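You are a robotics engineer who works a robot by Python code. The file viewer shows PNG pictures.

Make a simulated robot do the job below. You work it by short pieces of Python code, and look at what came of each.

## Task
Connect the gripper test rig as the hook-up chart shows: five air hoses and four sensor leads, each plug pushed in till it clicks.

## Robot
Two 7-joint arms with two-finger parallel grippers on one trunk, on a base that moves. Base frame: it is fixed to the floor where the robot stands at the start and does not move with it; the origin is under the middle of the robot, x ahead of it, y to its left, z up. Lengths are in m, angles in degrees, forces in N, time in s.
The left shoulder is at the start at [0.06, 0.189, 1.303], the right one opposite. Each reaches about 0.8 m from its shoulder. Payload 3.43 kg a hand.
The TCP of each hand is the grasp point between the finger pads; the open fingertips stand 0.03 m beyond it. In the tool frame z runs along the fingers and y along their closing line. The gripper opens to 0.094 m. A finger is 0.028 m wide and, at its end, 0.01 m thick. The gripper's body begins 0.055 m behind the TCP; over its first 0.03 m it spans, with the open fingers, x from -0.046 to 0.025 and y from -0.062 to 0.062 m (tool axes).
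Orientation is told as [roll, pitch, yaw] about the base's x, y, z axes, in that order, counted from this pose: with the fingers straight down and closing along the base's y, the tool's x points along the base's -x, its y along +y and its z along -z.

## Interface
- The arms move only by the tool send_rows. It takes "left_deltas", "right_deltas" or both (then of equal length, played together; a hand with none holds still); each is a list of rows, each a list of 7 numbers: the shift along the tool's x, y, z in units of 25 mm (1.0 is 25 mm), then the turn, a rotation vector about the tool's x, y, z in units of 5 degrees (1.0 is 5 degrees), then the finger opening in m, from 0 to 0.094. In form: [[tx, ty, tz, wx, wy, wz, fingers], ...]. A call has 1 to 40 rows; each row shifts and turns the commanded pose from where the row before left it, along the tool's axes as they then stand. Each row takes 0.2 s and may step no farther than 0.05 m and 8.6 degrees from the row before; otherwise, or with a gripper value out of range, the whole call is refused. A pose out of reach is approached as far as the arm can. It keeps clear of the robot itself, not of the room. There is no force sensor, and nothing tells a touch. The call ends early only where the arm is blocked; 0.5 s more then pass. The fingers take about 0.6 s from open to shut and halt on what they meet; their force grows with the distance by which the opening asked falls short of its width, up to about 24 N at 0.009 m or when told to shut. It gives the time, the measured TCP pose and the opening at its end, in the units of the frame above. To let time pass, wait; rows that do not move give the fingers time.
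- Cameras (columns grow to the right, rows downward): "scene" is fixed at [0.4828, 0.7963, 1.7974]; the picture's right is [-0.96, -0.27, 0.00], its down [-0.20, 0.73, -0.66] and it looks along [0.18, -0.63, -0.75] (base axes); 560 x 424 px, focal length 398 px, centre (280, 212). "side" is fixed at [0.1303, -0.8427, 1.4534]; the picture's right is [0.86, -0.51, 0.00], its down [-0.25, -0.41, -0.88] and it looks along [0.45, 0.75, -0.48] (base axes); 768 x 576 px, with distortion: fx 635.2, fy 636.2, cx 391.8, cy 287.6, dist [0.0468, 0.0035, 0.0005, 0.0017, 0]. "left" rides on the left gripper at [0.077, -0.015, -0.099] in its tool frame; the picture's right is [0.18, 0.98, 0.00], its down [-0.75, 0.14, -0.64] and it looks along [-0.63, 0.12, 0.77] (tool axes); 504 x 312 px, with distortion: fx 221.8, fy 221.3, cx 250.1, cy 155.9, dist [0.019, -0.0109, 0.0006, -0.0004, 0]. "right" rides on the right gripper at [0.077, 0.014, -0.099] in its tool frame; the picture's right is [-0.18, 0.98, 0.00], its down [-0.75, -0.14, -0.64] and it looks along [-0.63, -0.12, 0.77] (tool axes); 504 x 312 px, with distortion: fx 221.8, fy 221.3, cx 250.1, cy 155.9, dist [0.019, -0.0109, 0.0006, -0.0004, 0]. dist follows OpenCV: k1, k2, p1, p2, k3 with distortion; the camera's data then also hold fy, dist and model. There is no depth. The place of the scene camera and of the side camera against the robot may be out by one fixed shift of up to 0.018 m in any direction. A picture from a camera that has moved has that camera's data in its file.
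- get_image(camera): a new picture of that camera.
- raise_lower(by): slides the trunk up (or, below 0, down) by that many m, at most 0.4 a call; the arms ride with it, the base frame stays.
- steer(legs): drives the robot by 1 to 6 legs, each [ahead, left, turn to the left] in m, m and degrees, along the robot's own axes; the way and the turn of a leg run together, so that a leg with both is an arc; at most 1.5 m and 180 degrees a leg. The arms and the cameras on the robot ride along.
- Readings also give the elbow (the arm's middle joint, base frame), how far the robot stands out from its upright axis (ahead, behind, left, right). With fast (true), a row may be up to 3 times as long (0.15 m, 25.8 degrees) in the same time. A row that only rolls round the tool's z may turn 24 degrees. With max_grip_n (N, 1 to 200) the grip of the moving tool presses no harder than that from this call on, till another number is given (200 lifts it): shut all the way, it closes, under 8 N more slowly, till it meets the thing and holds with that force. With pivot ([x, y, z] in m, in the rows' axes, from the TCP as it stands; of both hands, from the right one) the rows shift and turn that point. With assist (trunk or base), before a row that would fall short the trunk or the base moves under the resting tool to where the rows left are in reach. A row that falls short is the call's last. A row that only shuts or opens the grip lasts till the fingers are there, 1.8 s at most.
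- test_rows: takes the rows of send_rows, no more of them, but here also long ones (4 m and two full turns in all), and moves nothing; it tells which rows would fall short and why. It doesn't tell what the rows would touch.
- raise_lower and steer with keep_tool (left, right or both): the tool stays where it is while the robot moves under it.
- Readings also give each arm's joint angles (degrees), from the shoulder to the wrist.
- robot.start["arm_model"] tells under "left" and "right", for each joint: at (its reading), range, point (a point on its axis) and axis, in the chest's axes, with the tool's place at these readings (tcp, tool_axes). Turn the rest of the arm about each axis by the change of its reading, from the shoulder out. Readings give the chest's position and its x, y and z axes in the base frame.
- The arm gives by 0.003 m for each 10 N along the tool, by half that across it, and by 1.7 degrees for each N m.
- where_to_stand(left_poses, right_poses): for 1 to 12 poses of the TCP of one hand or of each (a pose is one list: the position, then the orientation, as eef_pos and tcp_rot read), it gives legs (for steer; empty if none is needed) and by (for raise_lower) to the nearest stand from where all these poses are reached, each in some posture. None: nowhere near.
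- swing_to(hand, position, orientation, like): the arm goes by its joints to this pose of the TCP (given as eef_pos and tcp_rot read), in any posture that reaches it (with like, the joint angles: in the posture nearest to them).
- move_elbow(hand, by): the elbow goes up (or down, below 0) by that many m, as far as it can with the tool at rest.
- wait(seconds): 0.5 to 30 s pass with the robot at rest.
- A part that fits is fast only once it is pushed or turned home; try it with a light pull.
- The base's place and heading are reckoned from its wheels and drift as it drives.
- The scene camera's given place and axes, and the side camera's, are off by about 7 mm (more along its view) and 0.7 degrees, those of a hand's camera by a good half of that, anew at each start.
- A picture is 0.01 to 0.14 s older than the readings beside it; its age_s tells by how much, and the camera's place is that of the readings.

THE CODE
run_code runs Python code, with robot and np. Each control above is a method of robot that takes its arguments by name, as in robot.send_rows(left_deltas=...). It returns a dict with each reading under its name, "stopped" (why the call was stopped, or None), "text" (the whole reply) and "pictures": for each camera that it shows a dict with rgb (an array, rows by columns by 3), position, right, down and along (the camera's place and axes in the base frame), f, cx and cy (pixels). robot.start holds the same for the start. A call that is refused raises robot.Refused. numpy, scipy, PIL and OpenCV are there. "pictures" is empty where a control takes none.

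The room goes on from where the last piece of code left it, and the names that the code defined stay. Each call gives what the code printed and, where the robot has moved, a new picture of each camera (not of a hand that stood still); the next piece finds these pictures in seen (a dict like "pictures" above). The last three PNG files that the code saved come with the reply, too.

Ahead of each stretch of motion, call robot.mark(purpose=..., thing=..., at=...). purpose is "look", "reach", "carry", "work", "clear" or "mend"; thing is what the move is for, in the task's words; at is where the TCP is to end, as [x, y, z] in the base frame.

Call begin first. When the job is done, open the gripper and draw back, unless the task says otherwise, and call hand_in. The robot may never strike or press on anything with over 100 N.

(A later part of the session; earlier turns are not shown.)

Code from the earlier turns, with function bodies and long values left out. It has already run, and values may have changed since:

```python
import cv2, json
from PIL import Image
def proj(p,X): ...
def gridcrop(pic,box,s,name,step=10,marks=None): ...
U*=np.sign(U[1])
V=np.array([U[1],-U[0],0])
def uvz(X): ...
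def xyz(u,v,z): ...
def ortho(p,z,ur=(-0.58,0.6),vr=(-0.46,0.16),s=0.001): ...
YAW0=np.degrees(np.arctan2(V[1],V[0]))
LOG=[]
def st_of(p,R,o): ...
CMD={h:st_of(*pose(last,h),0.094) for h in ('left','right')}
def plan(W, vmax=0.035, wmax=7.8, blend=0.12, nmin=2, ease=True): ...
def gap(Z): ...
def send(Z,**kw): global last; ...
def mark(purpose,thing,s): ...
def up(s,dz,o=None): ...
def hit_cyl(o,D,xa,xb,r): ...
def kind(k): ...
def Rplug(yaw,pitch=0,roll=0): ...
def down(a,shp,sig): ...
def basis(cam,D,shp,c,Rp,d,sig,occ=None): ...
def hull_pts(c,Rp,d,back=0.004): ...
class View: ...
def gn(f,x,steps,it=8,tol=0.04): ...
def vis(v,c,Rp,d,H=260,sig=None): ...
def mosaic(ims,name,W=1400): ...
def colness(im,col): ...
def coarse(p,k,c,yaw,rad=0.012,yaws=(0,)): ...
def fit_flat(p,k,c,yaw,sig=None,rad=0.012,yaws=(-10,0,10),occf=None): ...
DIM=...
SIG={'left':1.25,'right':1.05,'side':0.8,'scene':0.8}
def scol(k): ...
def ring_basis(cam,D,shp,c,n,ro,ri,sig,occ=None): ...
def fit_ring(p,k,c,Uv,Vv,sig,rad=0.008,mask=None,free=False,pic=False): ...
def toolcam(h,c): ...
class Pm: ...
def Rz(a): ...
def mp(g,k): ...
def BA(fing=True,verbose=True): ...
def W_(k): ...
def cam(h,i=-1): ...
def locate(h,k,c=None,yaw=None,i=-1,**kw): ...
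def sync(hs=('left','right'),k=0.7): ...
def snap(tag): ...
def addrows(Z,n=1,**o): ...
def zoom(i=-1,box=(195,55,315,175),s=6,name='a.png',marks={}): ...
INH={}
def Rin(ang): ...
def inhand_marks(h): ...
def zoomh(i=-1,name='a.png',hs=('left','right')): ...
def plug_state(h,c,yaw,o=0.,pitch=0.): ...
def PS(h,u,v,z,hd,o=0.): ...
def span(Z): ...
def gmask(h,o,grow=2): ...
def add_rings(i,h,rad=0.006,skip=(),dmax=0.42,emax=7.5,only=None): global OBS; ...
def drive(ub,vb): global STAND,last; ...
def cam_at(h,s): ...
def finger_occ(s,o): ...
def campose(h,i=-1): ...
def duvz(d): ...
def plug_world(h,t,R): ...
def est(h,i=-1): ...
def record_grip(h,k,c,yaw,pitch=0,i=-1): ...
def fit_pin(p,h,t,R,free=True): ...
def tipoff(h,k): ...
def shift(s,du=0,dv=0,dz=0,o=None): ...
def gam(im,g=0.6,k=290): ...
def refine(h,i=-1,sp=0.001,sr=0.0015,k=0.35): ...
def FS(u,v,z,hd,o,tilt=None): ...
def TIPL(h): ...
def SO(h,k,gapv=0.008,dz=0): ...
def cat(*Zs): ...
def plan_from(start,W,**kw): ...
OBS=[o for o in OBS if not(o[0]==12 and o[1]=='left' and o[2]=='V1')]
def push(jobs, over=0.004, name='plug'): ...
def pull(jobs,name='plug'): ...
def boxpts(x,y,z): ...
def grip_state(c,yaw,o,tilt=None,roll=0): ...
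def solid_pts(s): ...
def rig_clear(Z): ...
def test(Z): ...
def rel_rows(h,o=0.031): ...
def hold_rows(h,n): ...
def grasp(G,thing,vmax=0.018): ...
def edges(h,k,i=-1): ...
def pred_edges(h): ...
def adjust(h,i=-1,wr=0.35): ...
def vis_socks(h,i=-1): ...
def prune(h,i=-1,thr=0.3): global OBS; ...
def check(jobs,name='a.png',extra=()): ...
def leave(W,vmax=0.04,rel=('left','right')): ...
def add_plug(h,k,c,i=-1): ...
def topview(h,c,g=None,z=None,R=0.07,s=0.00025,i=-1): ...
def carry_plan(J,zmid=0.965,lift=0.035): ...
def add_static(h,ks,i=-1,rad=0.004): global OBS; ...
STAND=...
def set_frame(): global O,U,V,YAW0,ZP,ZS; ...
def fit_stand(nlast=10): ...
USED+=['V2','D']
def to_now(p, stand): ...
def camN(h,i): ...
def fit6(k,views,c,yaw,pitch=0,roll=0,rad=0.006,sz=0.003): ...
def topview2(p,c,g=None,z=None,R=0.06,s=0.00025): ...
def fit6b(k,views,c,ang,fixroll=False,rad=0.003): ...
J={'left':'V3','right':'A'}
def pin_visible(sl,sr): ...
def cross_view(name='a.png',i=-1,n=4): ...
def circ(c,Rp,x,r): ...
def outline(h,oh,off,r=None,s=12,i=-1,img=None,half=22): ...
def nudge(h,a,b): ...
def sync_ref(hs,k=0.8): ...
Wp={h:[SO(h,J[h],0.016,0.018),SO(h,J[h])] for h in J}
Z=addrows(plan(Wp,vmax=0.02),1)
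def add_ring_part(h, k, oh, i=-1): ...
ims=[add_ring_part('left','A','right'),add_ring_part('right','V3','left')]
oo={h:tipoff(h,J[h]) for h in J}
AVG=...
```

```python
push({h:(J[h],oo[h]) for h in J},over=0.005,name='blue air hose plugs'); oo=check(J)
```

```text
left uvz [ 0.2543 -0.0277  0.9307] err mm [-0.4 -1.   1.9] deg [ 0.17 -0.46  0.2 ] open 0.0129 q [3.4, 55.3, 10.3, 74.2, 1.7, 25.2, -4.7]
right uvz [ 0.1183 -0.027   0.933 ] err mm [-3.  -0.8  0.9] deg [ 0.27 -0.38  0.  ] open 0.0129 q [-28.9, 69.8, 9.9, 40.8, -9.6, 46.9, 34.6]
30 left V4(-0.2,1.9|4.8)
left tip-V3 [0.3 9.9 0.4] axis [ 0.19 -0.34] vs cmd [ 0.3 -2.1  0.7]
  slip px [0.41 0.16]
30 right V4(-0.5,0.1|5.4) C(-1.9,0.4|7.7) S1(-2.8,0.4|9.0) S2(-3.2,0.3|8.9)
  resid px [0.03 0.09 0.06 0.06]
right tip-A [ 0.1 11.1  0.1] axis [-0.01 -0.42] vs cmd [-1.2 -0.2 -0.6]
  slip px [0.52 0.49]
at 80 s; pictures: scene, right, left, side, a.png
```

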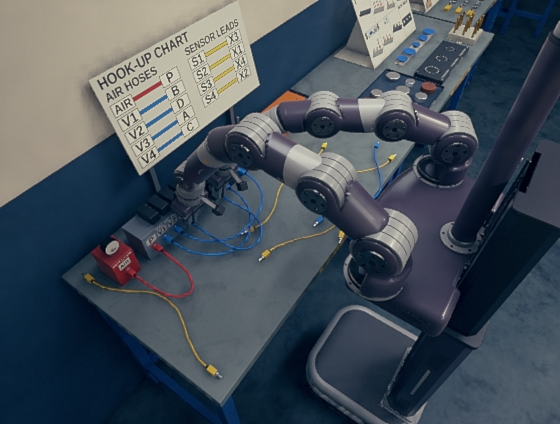

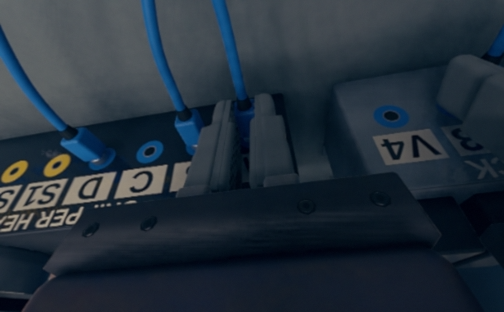

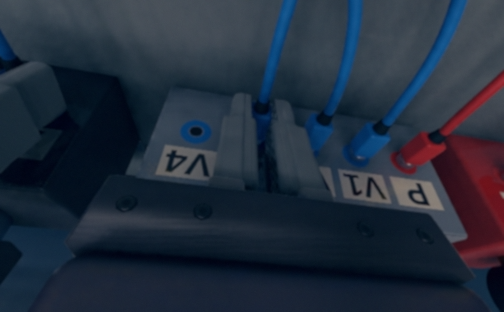

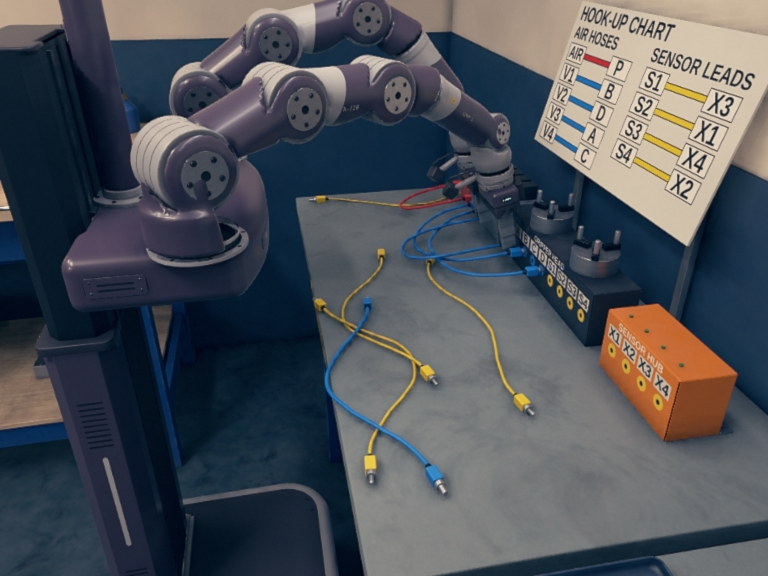

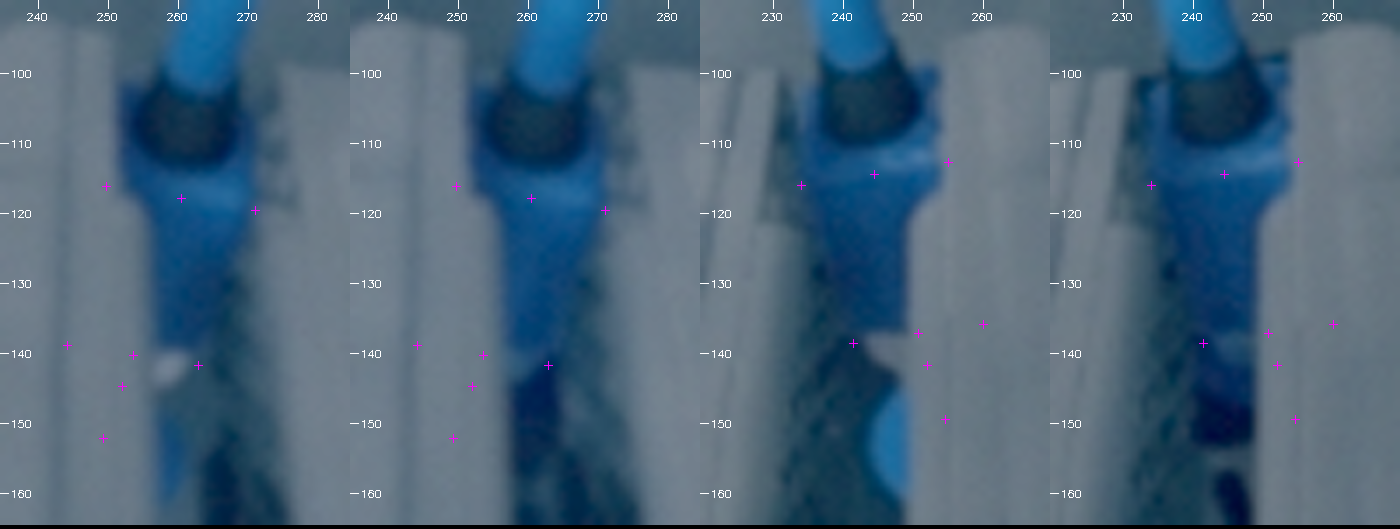

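```python
def seat(h,k,i=-1,col=None):
    col=col or scol(k); d=DIM['y' if col=='y' else 'h']; st=LOG[i]['stand']
    global STAND
    keep=STAND; STAND=st; set_frame()
    p=refine(h,i)[0]; c=W_(k)-V*(d['L']/2+d['lc']); v=View(p,c,Rplug(YAW0),d,1,SIG[h]); x0,y0,x1,y1=v.box
    hp=hull_pts(c,Rplug(YAW0),dict(d,lp=-0.004),0.004); uv=proj(p,hp[[0,1,2,3,4,5,6,7,12,13,14,15]]); M=np.zeros((y1-y0,x1-x0),np.uint8); cv2.fillConvexPoly(M,cv2.convexHull(np.round(uv-[x0,y0]).astype(np.int32)),1)
    M=cv2.dilate(M,np.ones((5,5),np.uint8))&gmask(h,LOG[i]['r'][h+'_opening'])[y0:y1,x0:x1]; v.M=M.ravel()>0; v.Y=v.im.reshape(-1,3)[v.M]; dd=dict(d,lp=0.0)
    f=lambda x:np.r_[v.res(c+x[0]*V+x[1]*U,Rplug(YAW0+x[3],0,x[2]),dd),x[3]*8]
    x,r,H=gn(f,[0,0,0,0],[.0003,.0003,2,1],10); im=vis(v,c+x[0]*V+x[1]*U,Rplug(YAW0+x[3],0,x[2]),dd,170)
    print(i,h,k,'depth off %.1f lat %.1f roll %.0f yaw %.1f rms %.1f'%(x[0]*1000,x[1]*1000,x[2],x[3],np.sqrt((r**2).mean()))); STAND=keep; set_frame(); return im
ims=[seat('left',k,28) for k in('V1','P','B')]+[seat('right',k,28) for k in('D','V2')]+[seat('right','B',23),seat('right','D',29),seat('left','V1',29),seat('left','P',29)]+[seat('left',k,30) for k in('V1','P')]+[seat('right','AIR',13)]
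mosaic(ims,'a.png')
```

```text
28 left V1 depth off -2.1 lat -0.6 roll -2 yaw 0.8 rms 4.1
28 left P depth off -2.0 lat -0.0 roll 3 yaw 2.6 rms 5.2
28 left B depth off -1.9 lat 1.3 roll 2 yaw -4.3 rms 5.8
28 right D depth off -1.9 lat -0.1 roll 0 yaw -2.0 rms 7.7
28 right V2 depth off -3.0 lat -1.6 roll -30 yaw 4.7 rms 5.4
23 right B depth off -1.9 lat 0.6 roll 2 yaw -1.3 rms 7.1
29 right D depth off -1.8 lat -0.1 roll -1 yaw -2.6 rms 8.4
29 left V1 depth off -2.5 lat -0.0 roll 2 yaw 6.2 rms 5.5
29 left P depth off -1.8 lat -0.1 roll 2 yaw 2.0 rms 7.6
30 left V1 depth off -2.6 lat -0.1 roll 2 yaw 3.8 rms 4.7
30 left P depth off -1.9 lat 0.6 roll 4 yaw 2.7 rms 7.1
13 right AIR depth off -1.5 lat 0.3 roll 4 yaw -2.4 rms 5.2
at 80 s; pictures: a.png
```

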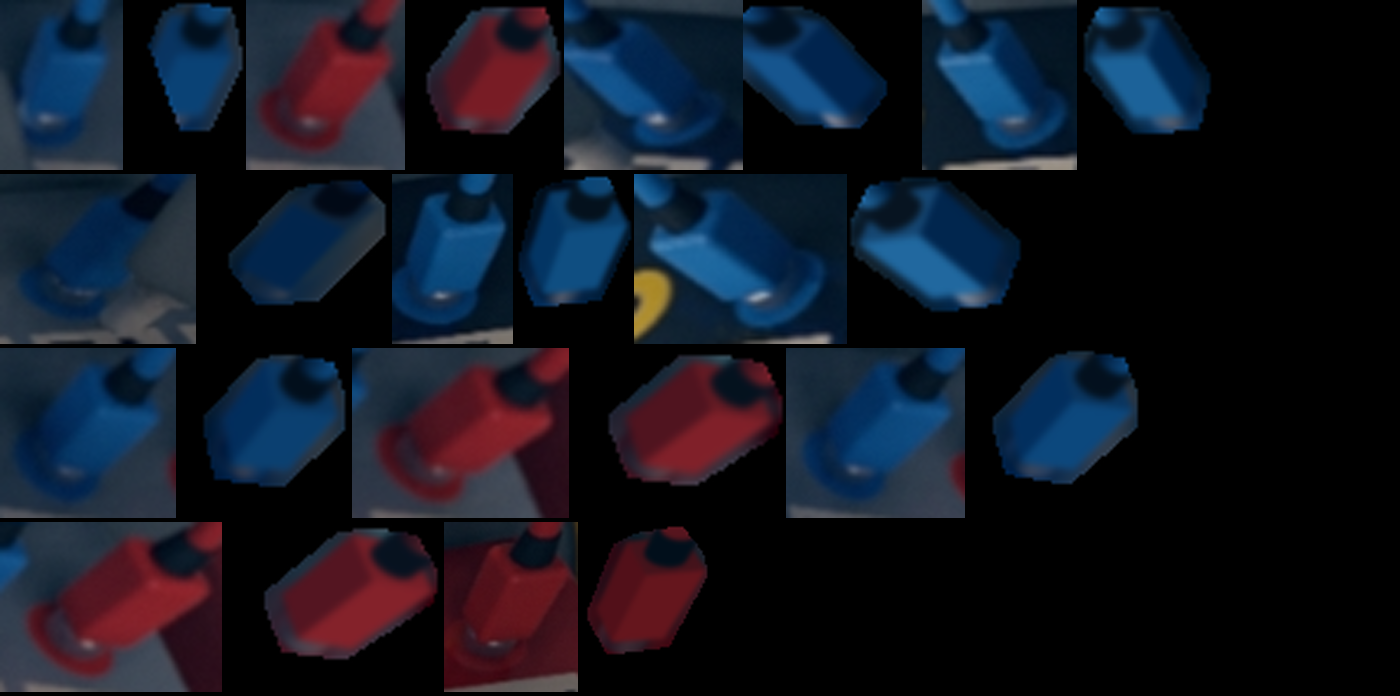

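```python
sd=np.mean([robot.get_image(camera='side')['pictures']['side']['rgb'].astype(float) for _ in range(4)],0)
mosaic([gridcrop(gam(LOG[15]['pics']['left']['rgb']),(0,25,110,175),6,None,10),gridcrop(gam(LOG[16]['pics']['left']['rgb']),(0,110,70,230),7,None,10),gridcrop(gam(sd),(495,235,555,290),10,None,10),gridcrop(gam(LOG[13]['pics']['right']['rgb']),(370,60,440,140),8,None,10)],'a.png')
```

```text
at 80 s; pictures: a.png
```

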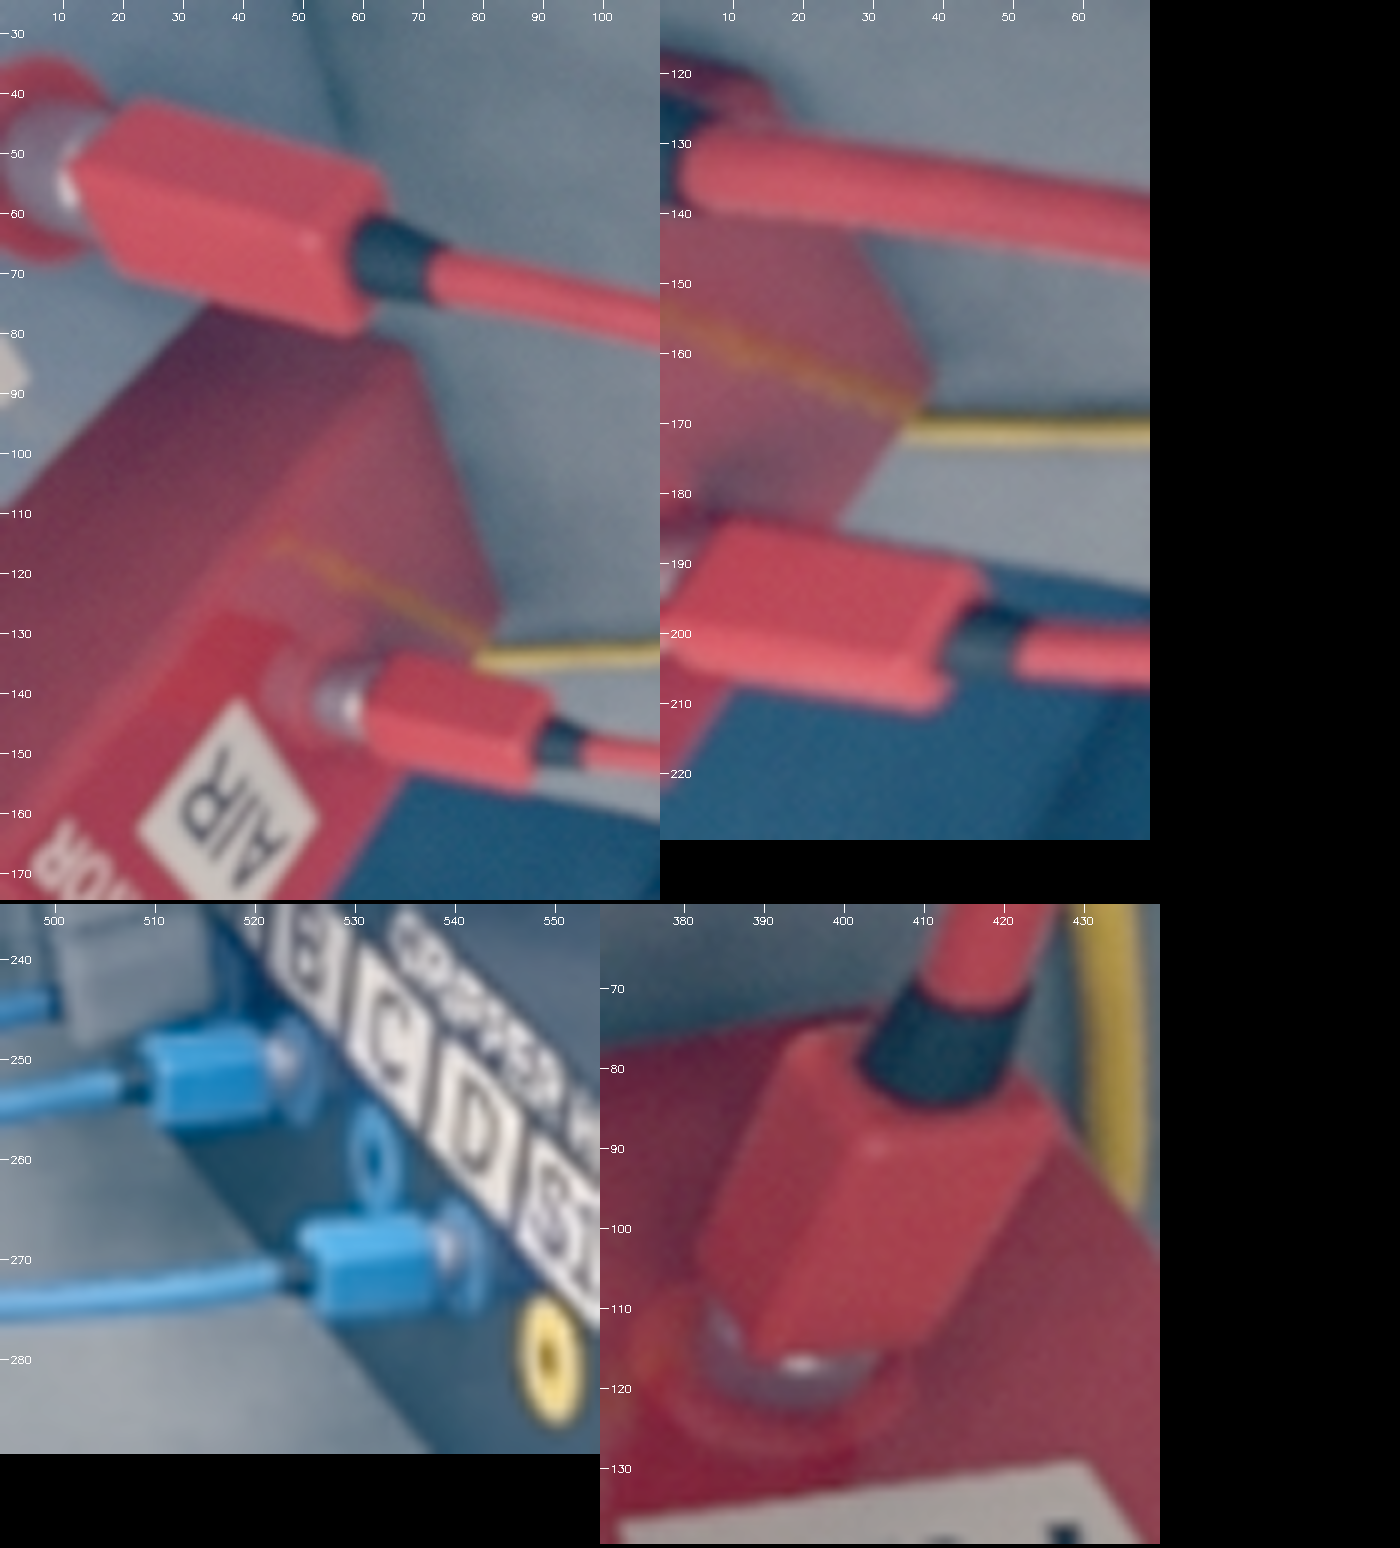

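```python
pull(J,'blue air hose plugs'); oo=check(J); USED+=['V3','A']
sc=camN('scene',-1); sdc=camN('side',-1)
Image.fromarray(np.vstack([ortho(sc,ZP),ortho(sdc,ZP)])).save('b.png')
```

```text
left uvz [ 0.2545 -0.0297  0.9309] err mm [-0.2  3.1  2.1] deg [-0.03  0.34  0.2 ] open 0.0141 q [3.5, 53.8, 11.2, 76.1, 2.0, 23.2, -5.4]
right uvz [ 0.1185 -0.0297  0.9336] err mm [-2.7  2.5  1.5] deg [0.17 0.32 0.3 ] open 0.0139 q [-29.3, 66.8, 12.1, 43.7, -10.4, 44.0, 35.9]
31 left V4(-0.2,-1.1|5.4)
left tip-V3 [0.3 8.6 1.3] axis [0.07 0.37] vs cmd [0.4 2.3 1.1]
  slip px [1.68 0.77]
31 right V4(0.6,0.0|5.9) C(-0.7,0.5|8.1) S1(-1.2,0.5|9.0) S2(-1.3,0.5|9.2)
  resid px [0.04 0.11 0.03 0.05]
right tip-A [0.1 9.5 0.7] axis [-0.03  0.24] vs cmd [-1.2  3.9 -0.5]
  slip px [2.33 1.33]
at 81 s; pictures: scene, side, a.png, b.png
```

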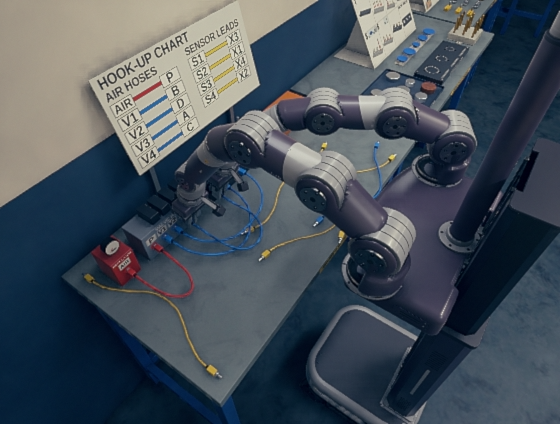

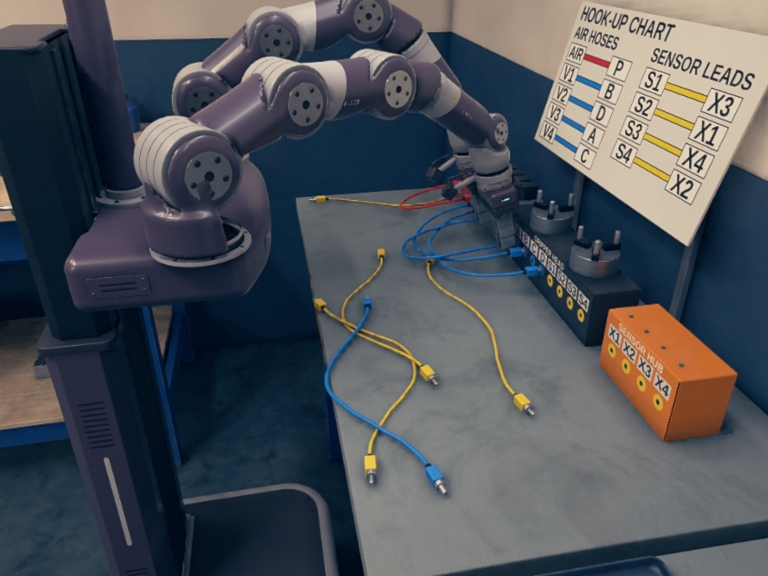

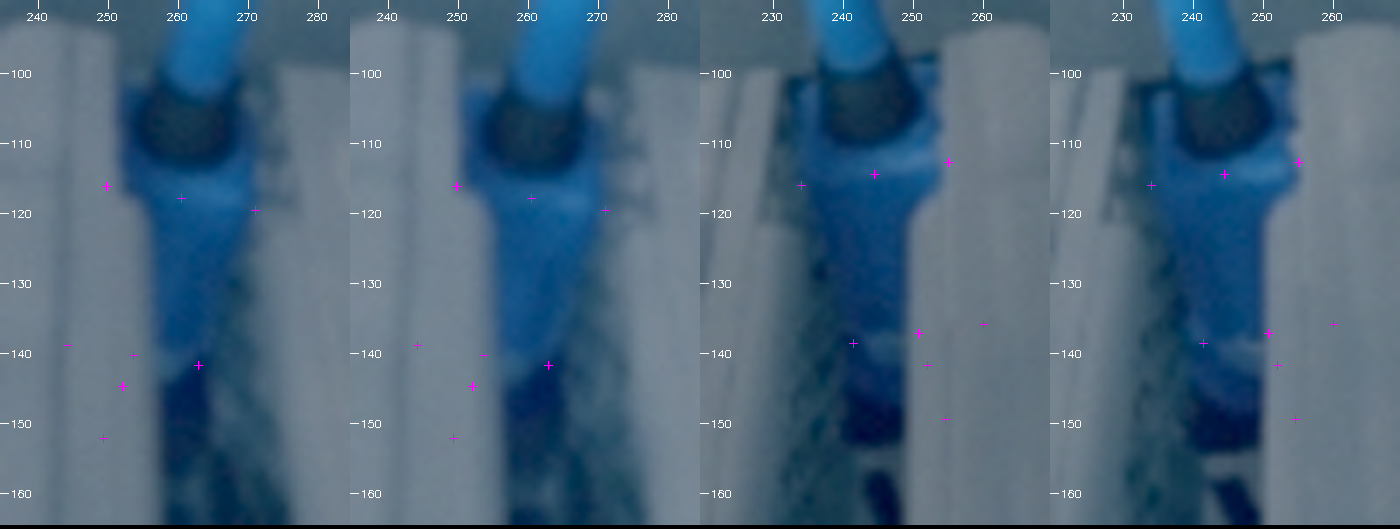

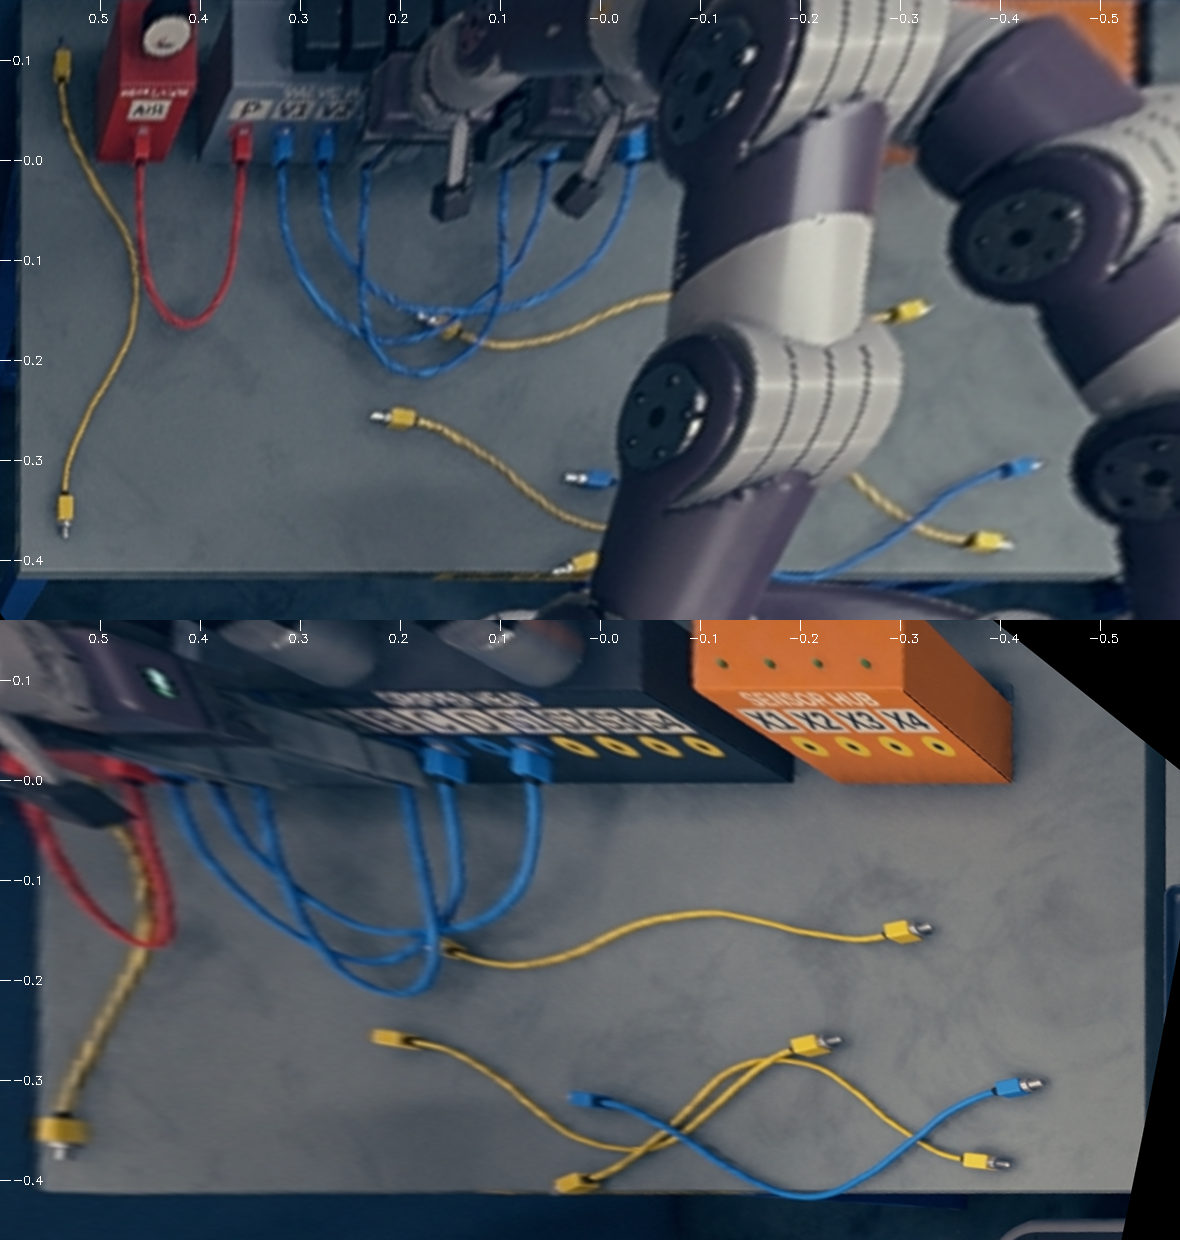

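```python
def find_fixed(k,u,v,hd,cams_=('side','scene'),rad=0.012):
    out=[];ims=[]
    for h in cams_:
        c,y,e,vw=fit_flat(camN(h,-1),k,xyz(u,v,ZP),YAW0+hd,SIG[h],rad=rad); print(k,h,uvz(c),round(y-YAW0),round(e,1)); out.append((c,y))
    return np.mean([o[0] for o in out],0),np.mean([o[1] for o in out])
cl,yl=find_fixed('b4a',0.003,-0.319,80,('scene',)); cr,yr=find_fixed('b4b',-0.41,-0.307,-75)
gl=grip_state(cl,yl,0.03,tilt=13); gr=grip_state(cr,yr,0.032)
Z=addrows(leave({'left':[FS(0.15,-0.17,0.965,35,0.031),up(gl,0.06)],'right':[FS(-0.11,-0.17,0.965,-35,0.031),up(gr,0.06)]}),1); test(Z)
```

```text
b4a scene [ 0.0048 -0.3208  0.8643] 81 12.8
b4b side [-0.4139 -0.3075  0.8643] -76 8.8
b4b scene [-0.4157 -0.3076  0.8643] -76 6.3
rows 20 gap 0.010 rig/table {'left': (0.0112, 0.0382), 'right': (0.0107, 0.0414)} every row is in reach
at 81 s; pictures: scene, side
```

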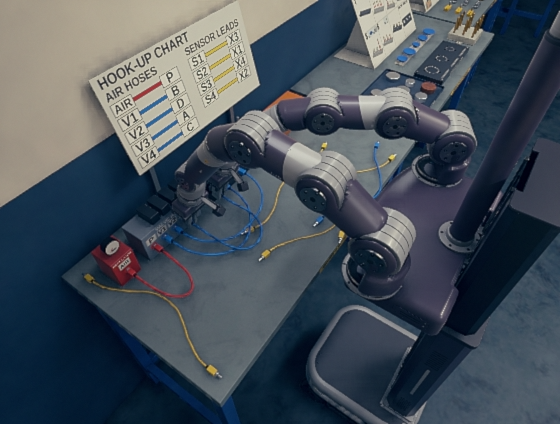

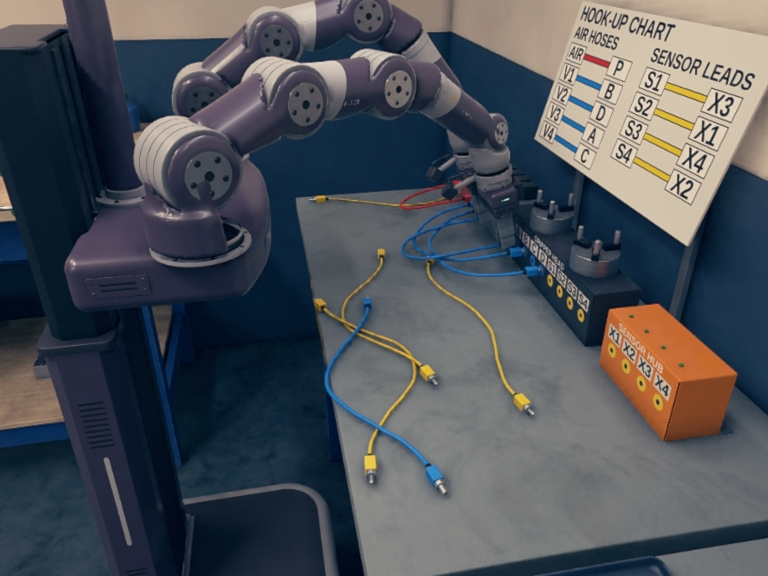

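```python
mark('reach','fourth blue air hose plugs',gl); send(Z,max_grip_n=200); snap('hover b4')
cl,yl,i1=locate('left','b4a',c=cl+[0,0,0.0004],yaw=yl); cr,yr,i2=locate('right','b4b',c=cr,yaw=yr)
mosaic([i1,i2,topview('left',cl,grip_state(cl,yl,0.028),R=0.05),topview('right',cr,grip_state(cr,yr,0.028),R=0.05)],'a.png')
```

```text
left uvz [-0.0066 -0.3228  0.9545] err mm [-2.  -0.6  2.2] deg [0.03 0.1  0.1 ] open 0.0301 q [-48.5, 23.5, 36.4, 95.0, -17.5, 34.8, 145.1]
right uvz [-0.4069 -0.3081  0.9512] err mm [-2.3  1.9 -0.8] deg [ 0.04 -0.1  -0.3 ] open 0.0319 q [38.6, 9.9, 53.4, 94.4, -42.1, 13.7, 77.8]
left b4a [ 0.0064 -0.3201  0.8647] head 82.0 rms 3.7
right b4b [-0.4153 -0.3091  0.8643] head -80.6 rms 7.4
at 87 s; pictures: scene, right, left, side, a.png
```

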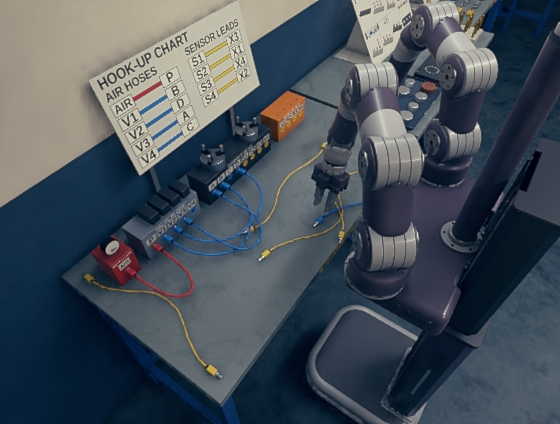

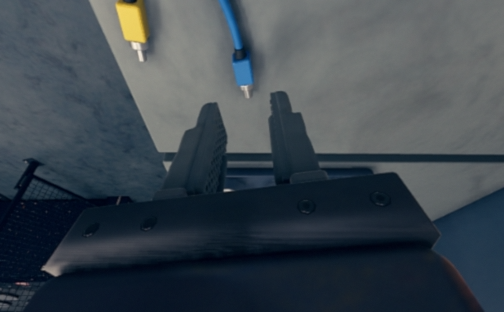

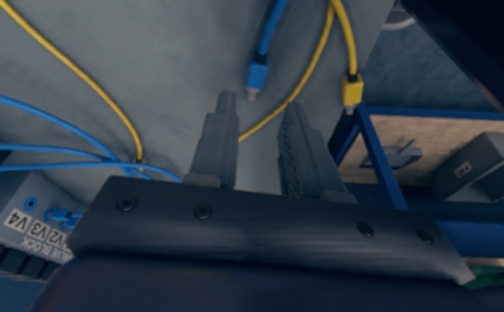

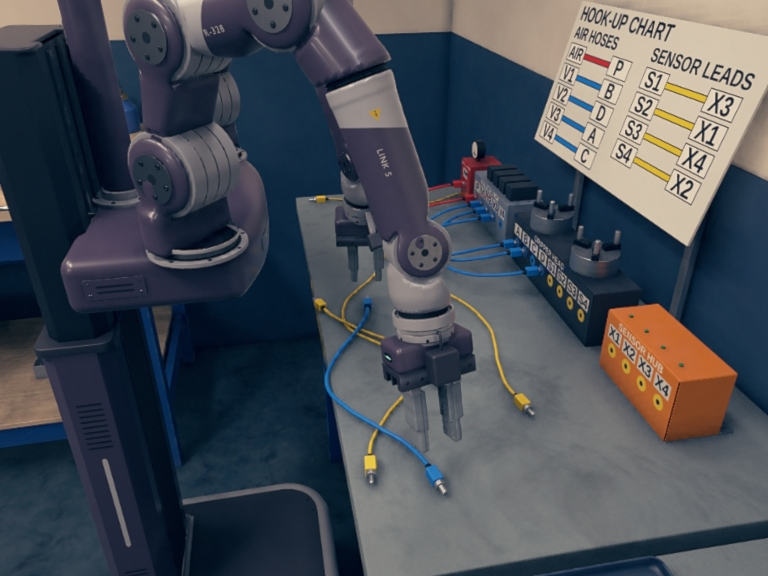

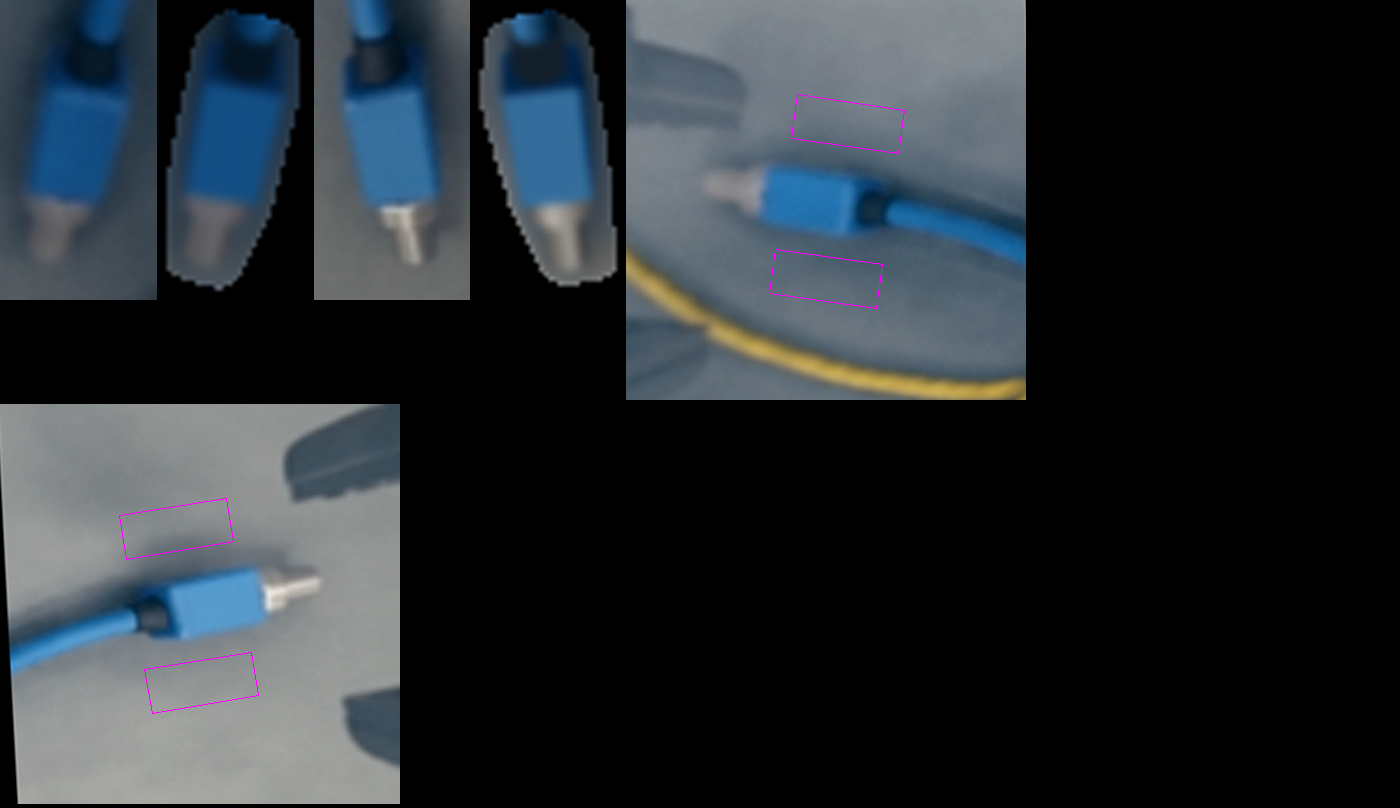

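```python
fit6b('b4a',[('left',-1)],cl,[yl,0,0],True,0); fit6b('b4b',[('right',-1)],cr,[yr,0,0],True,0)
def record_grip(h,k,c,yaw,pitch=0,i=-1):
    p,R=est(h,i); p=0.5*(p+CMD[h][:3]); g=R.T@(c-p); Rp=R.T@Rplug(yaw,pitch); a=Rp[:,0]; ang=np.degrees(np.arctan2(a[2],-a[0]))
    print(h,k,'plug in tool mm',(g*1000).round(1),'axis angle',round(ang,2),'yaw off',round(np.degrees(a[1]),1),'est-cmd',duvz(est(h,i)[0]-CMD[h][:3]))
    INH[h]=dict(k=k,g=np.array([g[0],0,g[2]]),ang=ang,i=i%len(LOG))
grasp({'left':grip_state(cl,yl,0.027,tilt=13),'right':grip_state(cr,yr,0.028)},'fourth blue air hose plugs')
record_grip('left','b4a',cl,yl,-2); record_grip('right','b4b',cr,yr); adjust('left'); adjust('right'); zoomh()
J={'left':'V4','right':'C'}
el=PS('left',0.215,-0.05,0.938,-7); er=PS('right',0.04,-0.05,0.938,7); pin_visible(el,er)
sl=CMD['left']; sr=CMD['right']
Wp={'left':[shift(sl,0,0,0.045),PS('left',0.10,-0.22,0.99,41),PS('left',0.205,-0.08,0.965,0),el],'right':[shift(sr,0,0,0.045),PS('right',-0.20,-0.21,0.99,-40),PS('right',0.015,-0.08,0.965,0),er]}
Z=addrows(plan(Wp,vmax=0.04),1); test(Z); print(span(Z))
```

```text
b4a [('left', -1)] head 82.0 pitch 0.0 roll 0.0 centre [ 0.0064 -0.3201  0.8647] above flat 0.4 0 rms 3.6
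b4b [('right', -1)] head -80.9 pitch -1.3 roll 0.0 centre [-0.4152 -0.3092  0.8642] above flat -0.1 0 rms 7.4
gap 0.123 {'left': (0.2723, 0.0023), 'right': (0.262, 0.0013)}
left uvz [-0.0007 -0.3225  0.8916] err mm [ 2.3 -1.1 -1.1] deg [ 0.07 -0.    0.2 ] open 0.0129 q [-47.8, 30.7, 40.8, 89.8, -20.8, 28.7, 148.9]
right uvz [-0.4057 -0.3097  0.893 ] err mm [-0.8  1.1  1. ] deg [ 0.3 -0.5  0.1] open 0.0132 q [38.3, 12.7, 66.5, 81.3, -49.2, 12.9, 89.8]
left b4a plug in tool mm [-1.2 -0.7 29.2] axis angle 15.02 yaw off -0.1 est-cmd [ 3.7 -0.7  0.3]
right b4b plug in tool mm [-3.2 -0.3 29.1] axis angle 14.52 yaw off -0.2 est-cmd [-0.2  0.6 -0.7]
left edges [102.33, 113.62, 138.21] rear/front shift -2.32 -2.07 adjust mm 0.47 [-1.8  0.  28.9]
right edges [104.88, 118.8, 140.45] rear/front shift 2.95 1.45 adjust mm 0.05 [-3.2  0.  29. ]
left sees [[24.0, 130.0], [9.0, 119.0]] [True, True, True, True] [True, True, True, False]
right sees [[478.0, 134.0], [493.0, 123.0]] [True, True, True, True] [True, True, True, False]
rows 17 gap 0.047 rig/table {'left': (0.0358, 0.0202), 'right': (0.0372, 0.0192)} every row is in reach
[0.421 0.415 0.398 0.381 0.365 0.349 0.334 0.319 0.307 0.295 0.283 0.272 0.261 0.25  0.245 0.242 0.242]
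at 89 s; pictures: scene, right, left, side, a.png
```

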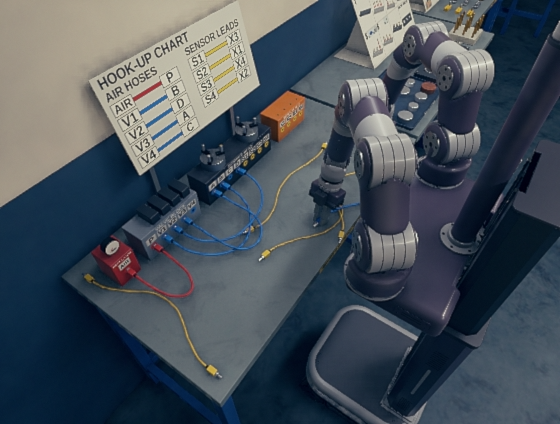

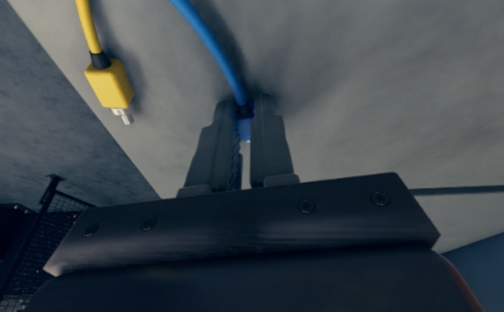

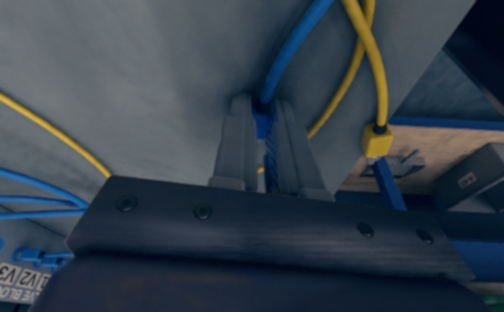

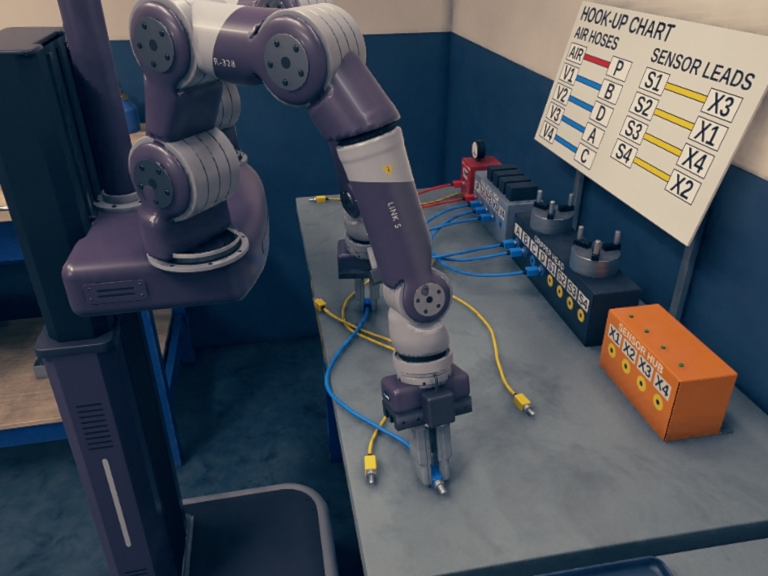

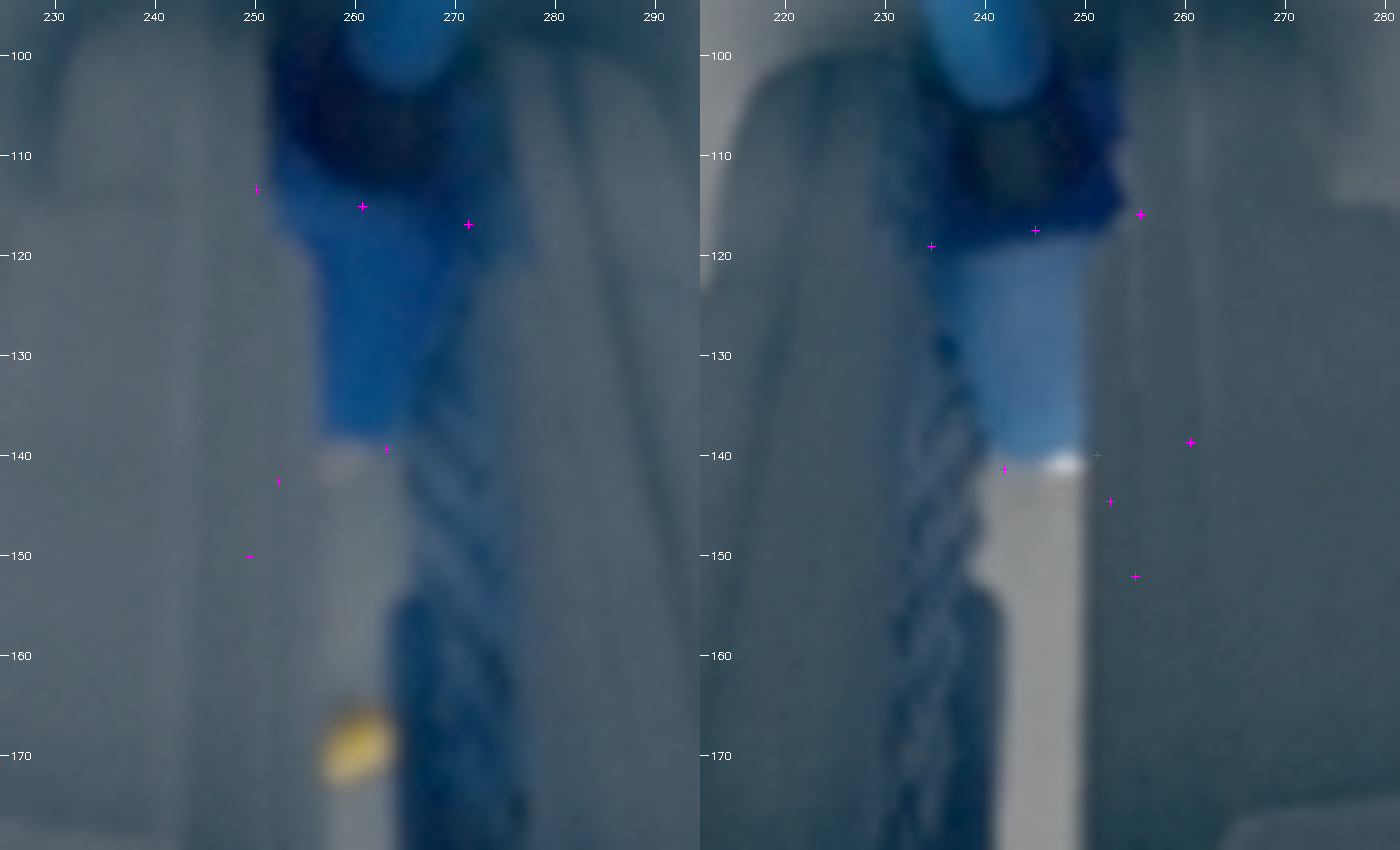

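```python
mark('carry','blue air hose to V4 and C',SO('left','V4')); send(Z); snap('before V4 C')
for h in J: add_rings(-1,h,skip=USED,emax=10.5,only=vis_socks(h)); prune(h); print(h,'slip',np.round(np.array(edges(h,INH[h]['k']))-INH[h]['e'],2))
def avg_imgs(n=5): return {h:np.mean([robot.get_image(camera=h)['pictures'][h]['rgb'].astype(float) for _ in range(n)],0) for h in('left','right')}
AVG=avg_imgs()
mosaic([outline('left','right',(0,0),img=AVG['left'],s=14),outline('right','left',(0,0),img=AVG['right'],s=14)],'a.png')
```

```text
left uvz [ 0.2155 -0.0582  0.9643] err mm [-0.6  1.  -1.2] deg [-0.03 -0.02 -0.1 ] open 0.0129 q [-0.2, 42.8, 16.4, 81.9, 4.5, 24.0, -10.8]
right uvz [ 0.0393 -0.0604  0.9657] err mm [ 0.6 -0.1  0.4] deg [0.07 0.08 0.2 ] open 0.0132 q [-22.1, 44.9, 22.5, 65.7, -6.4, 32.7, 20.1]
34 left C(1.2,1.5|5.1)
left slip [-0.33  0.08 -0.21]
34 right V4(-0.4,-0.5|3.7) S1(-1.1,-0.1|7.5) S2(-1.1,-0.1|7.2) S3(-1.2,-0.1|7.4) S4(-1.2,-0.1|7.4)
  resid px [0.02 0.07 0.02 0.02 0.03]
right slip [ 0.   -3.29 -0.33]
at 93 s; pictures: scene, right, left, side, a.png
```

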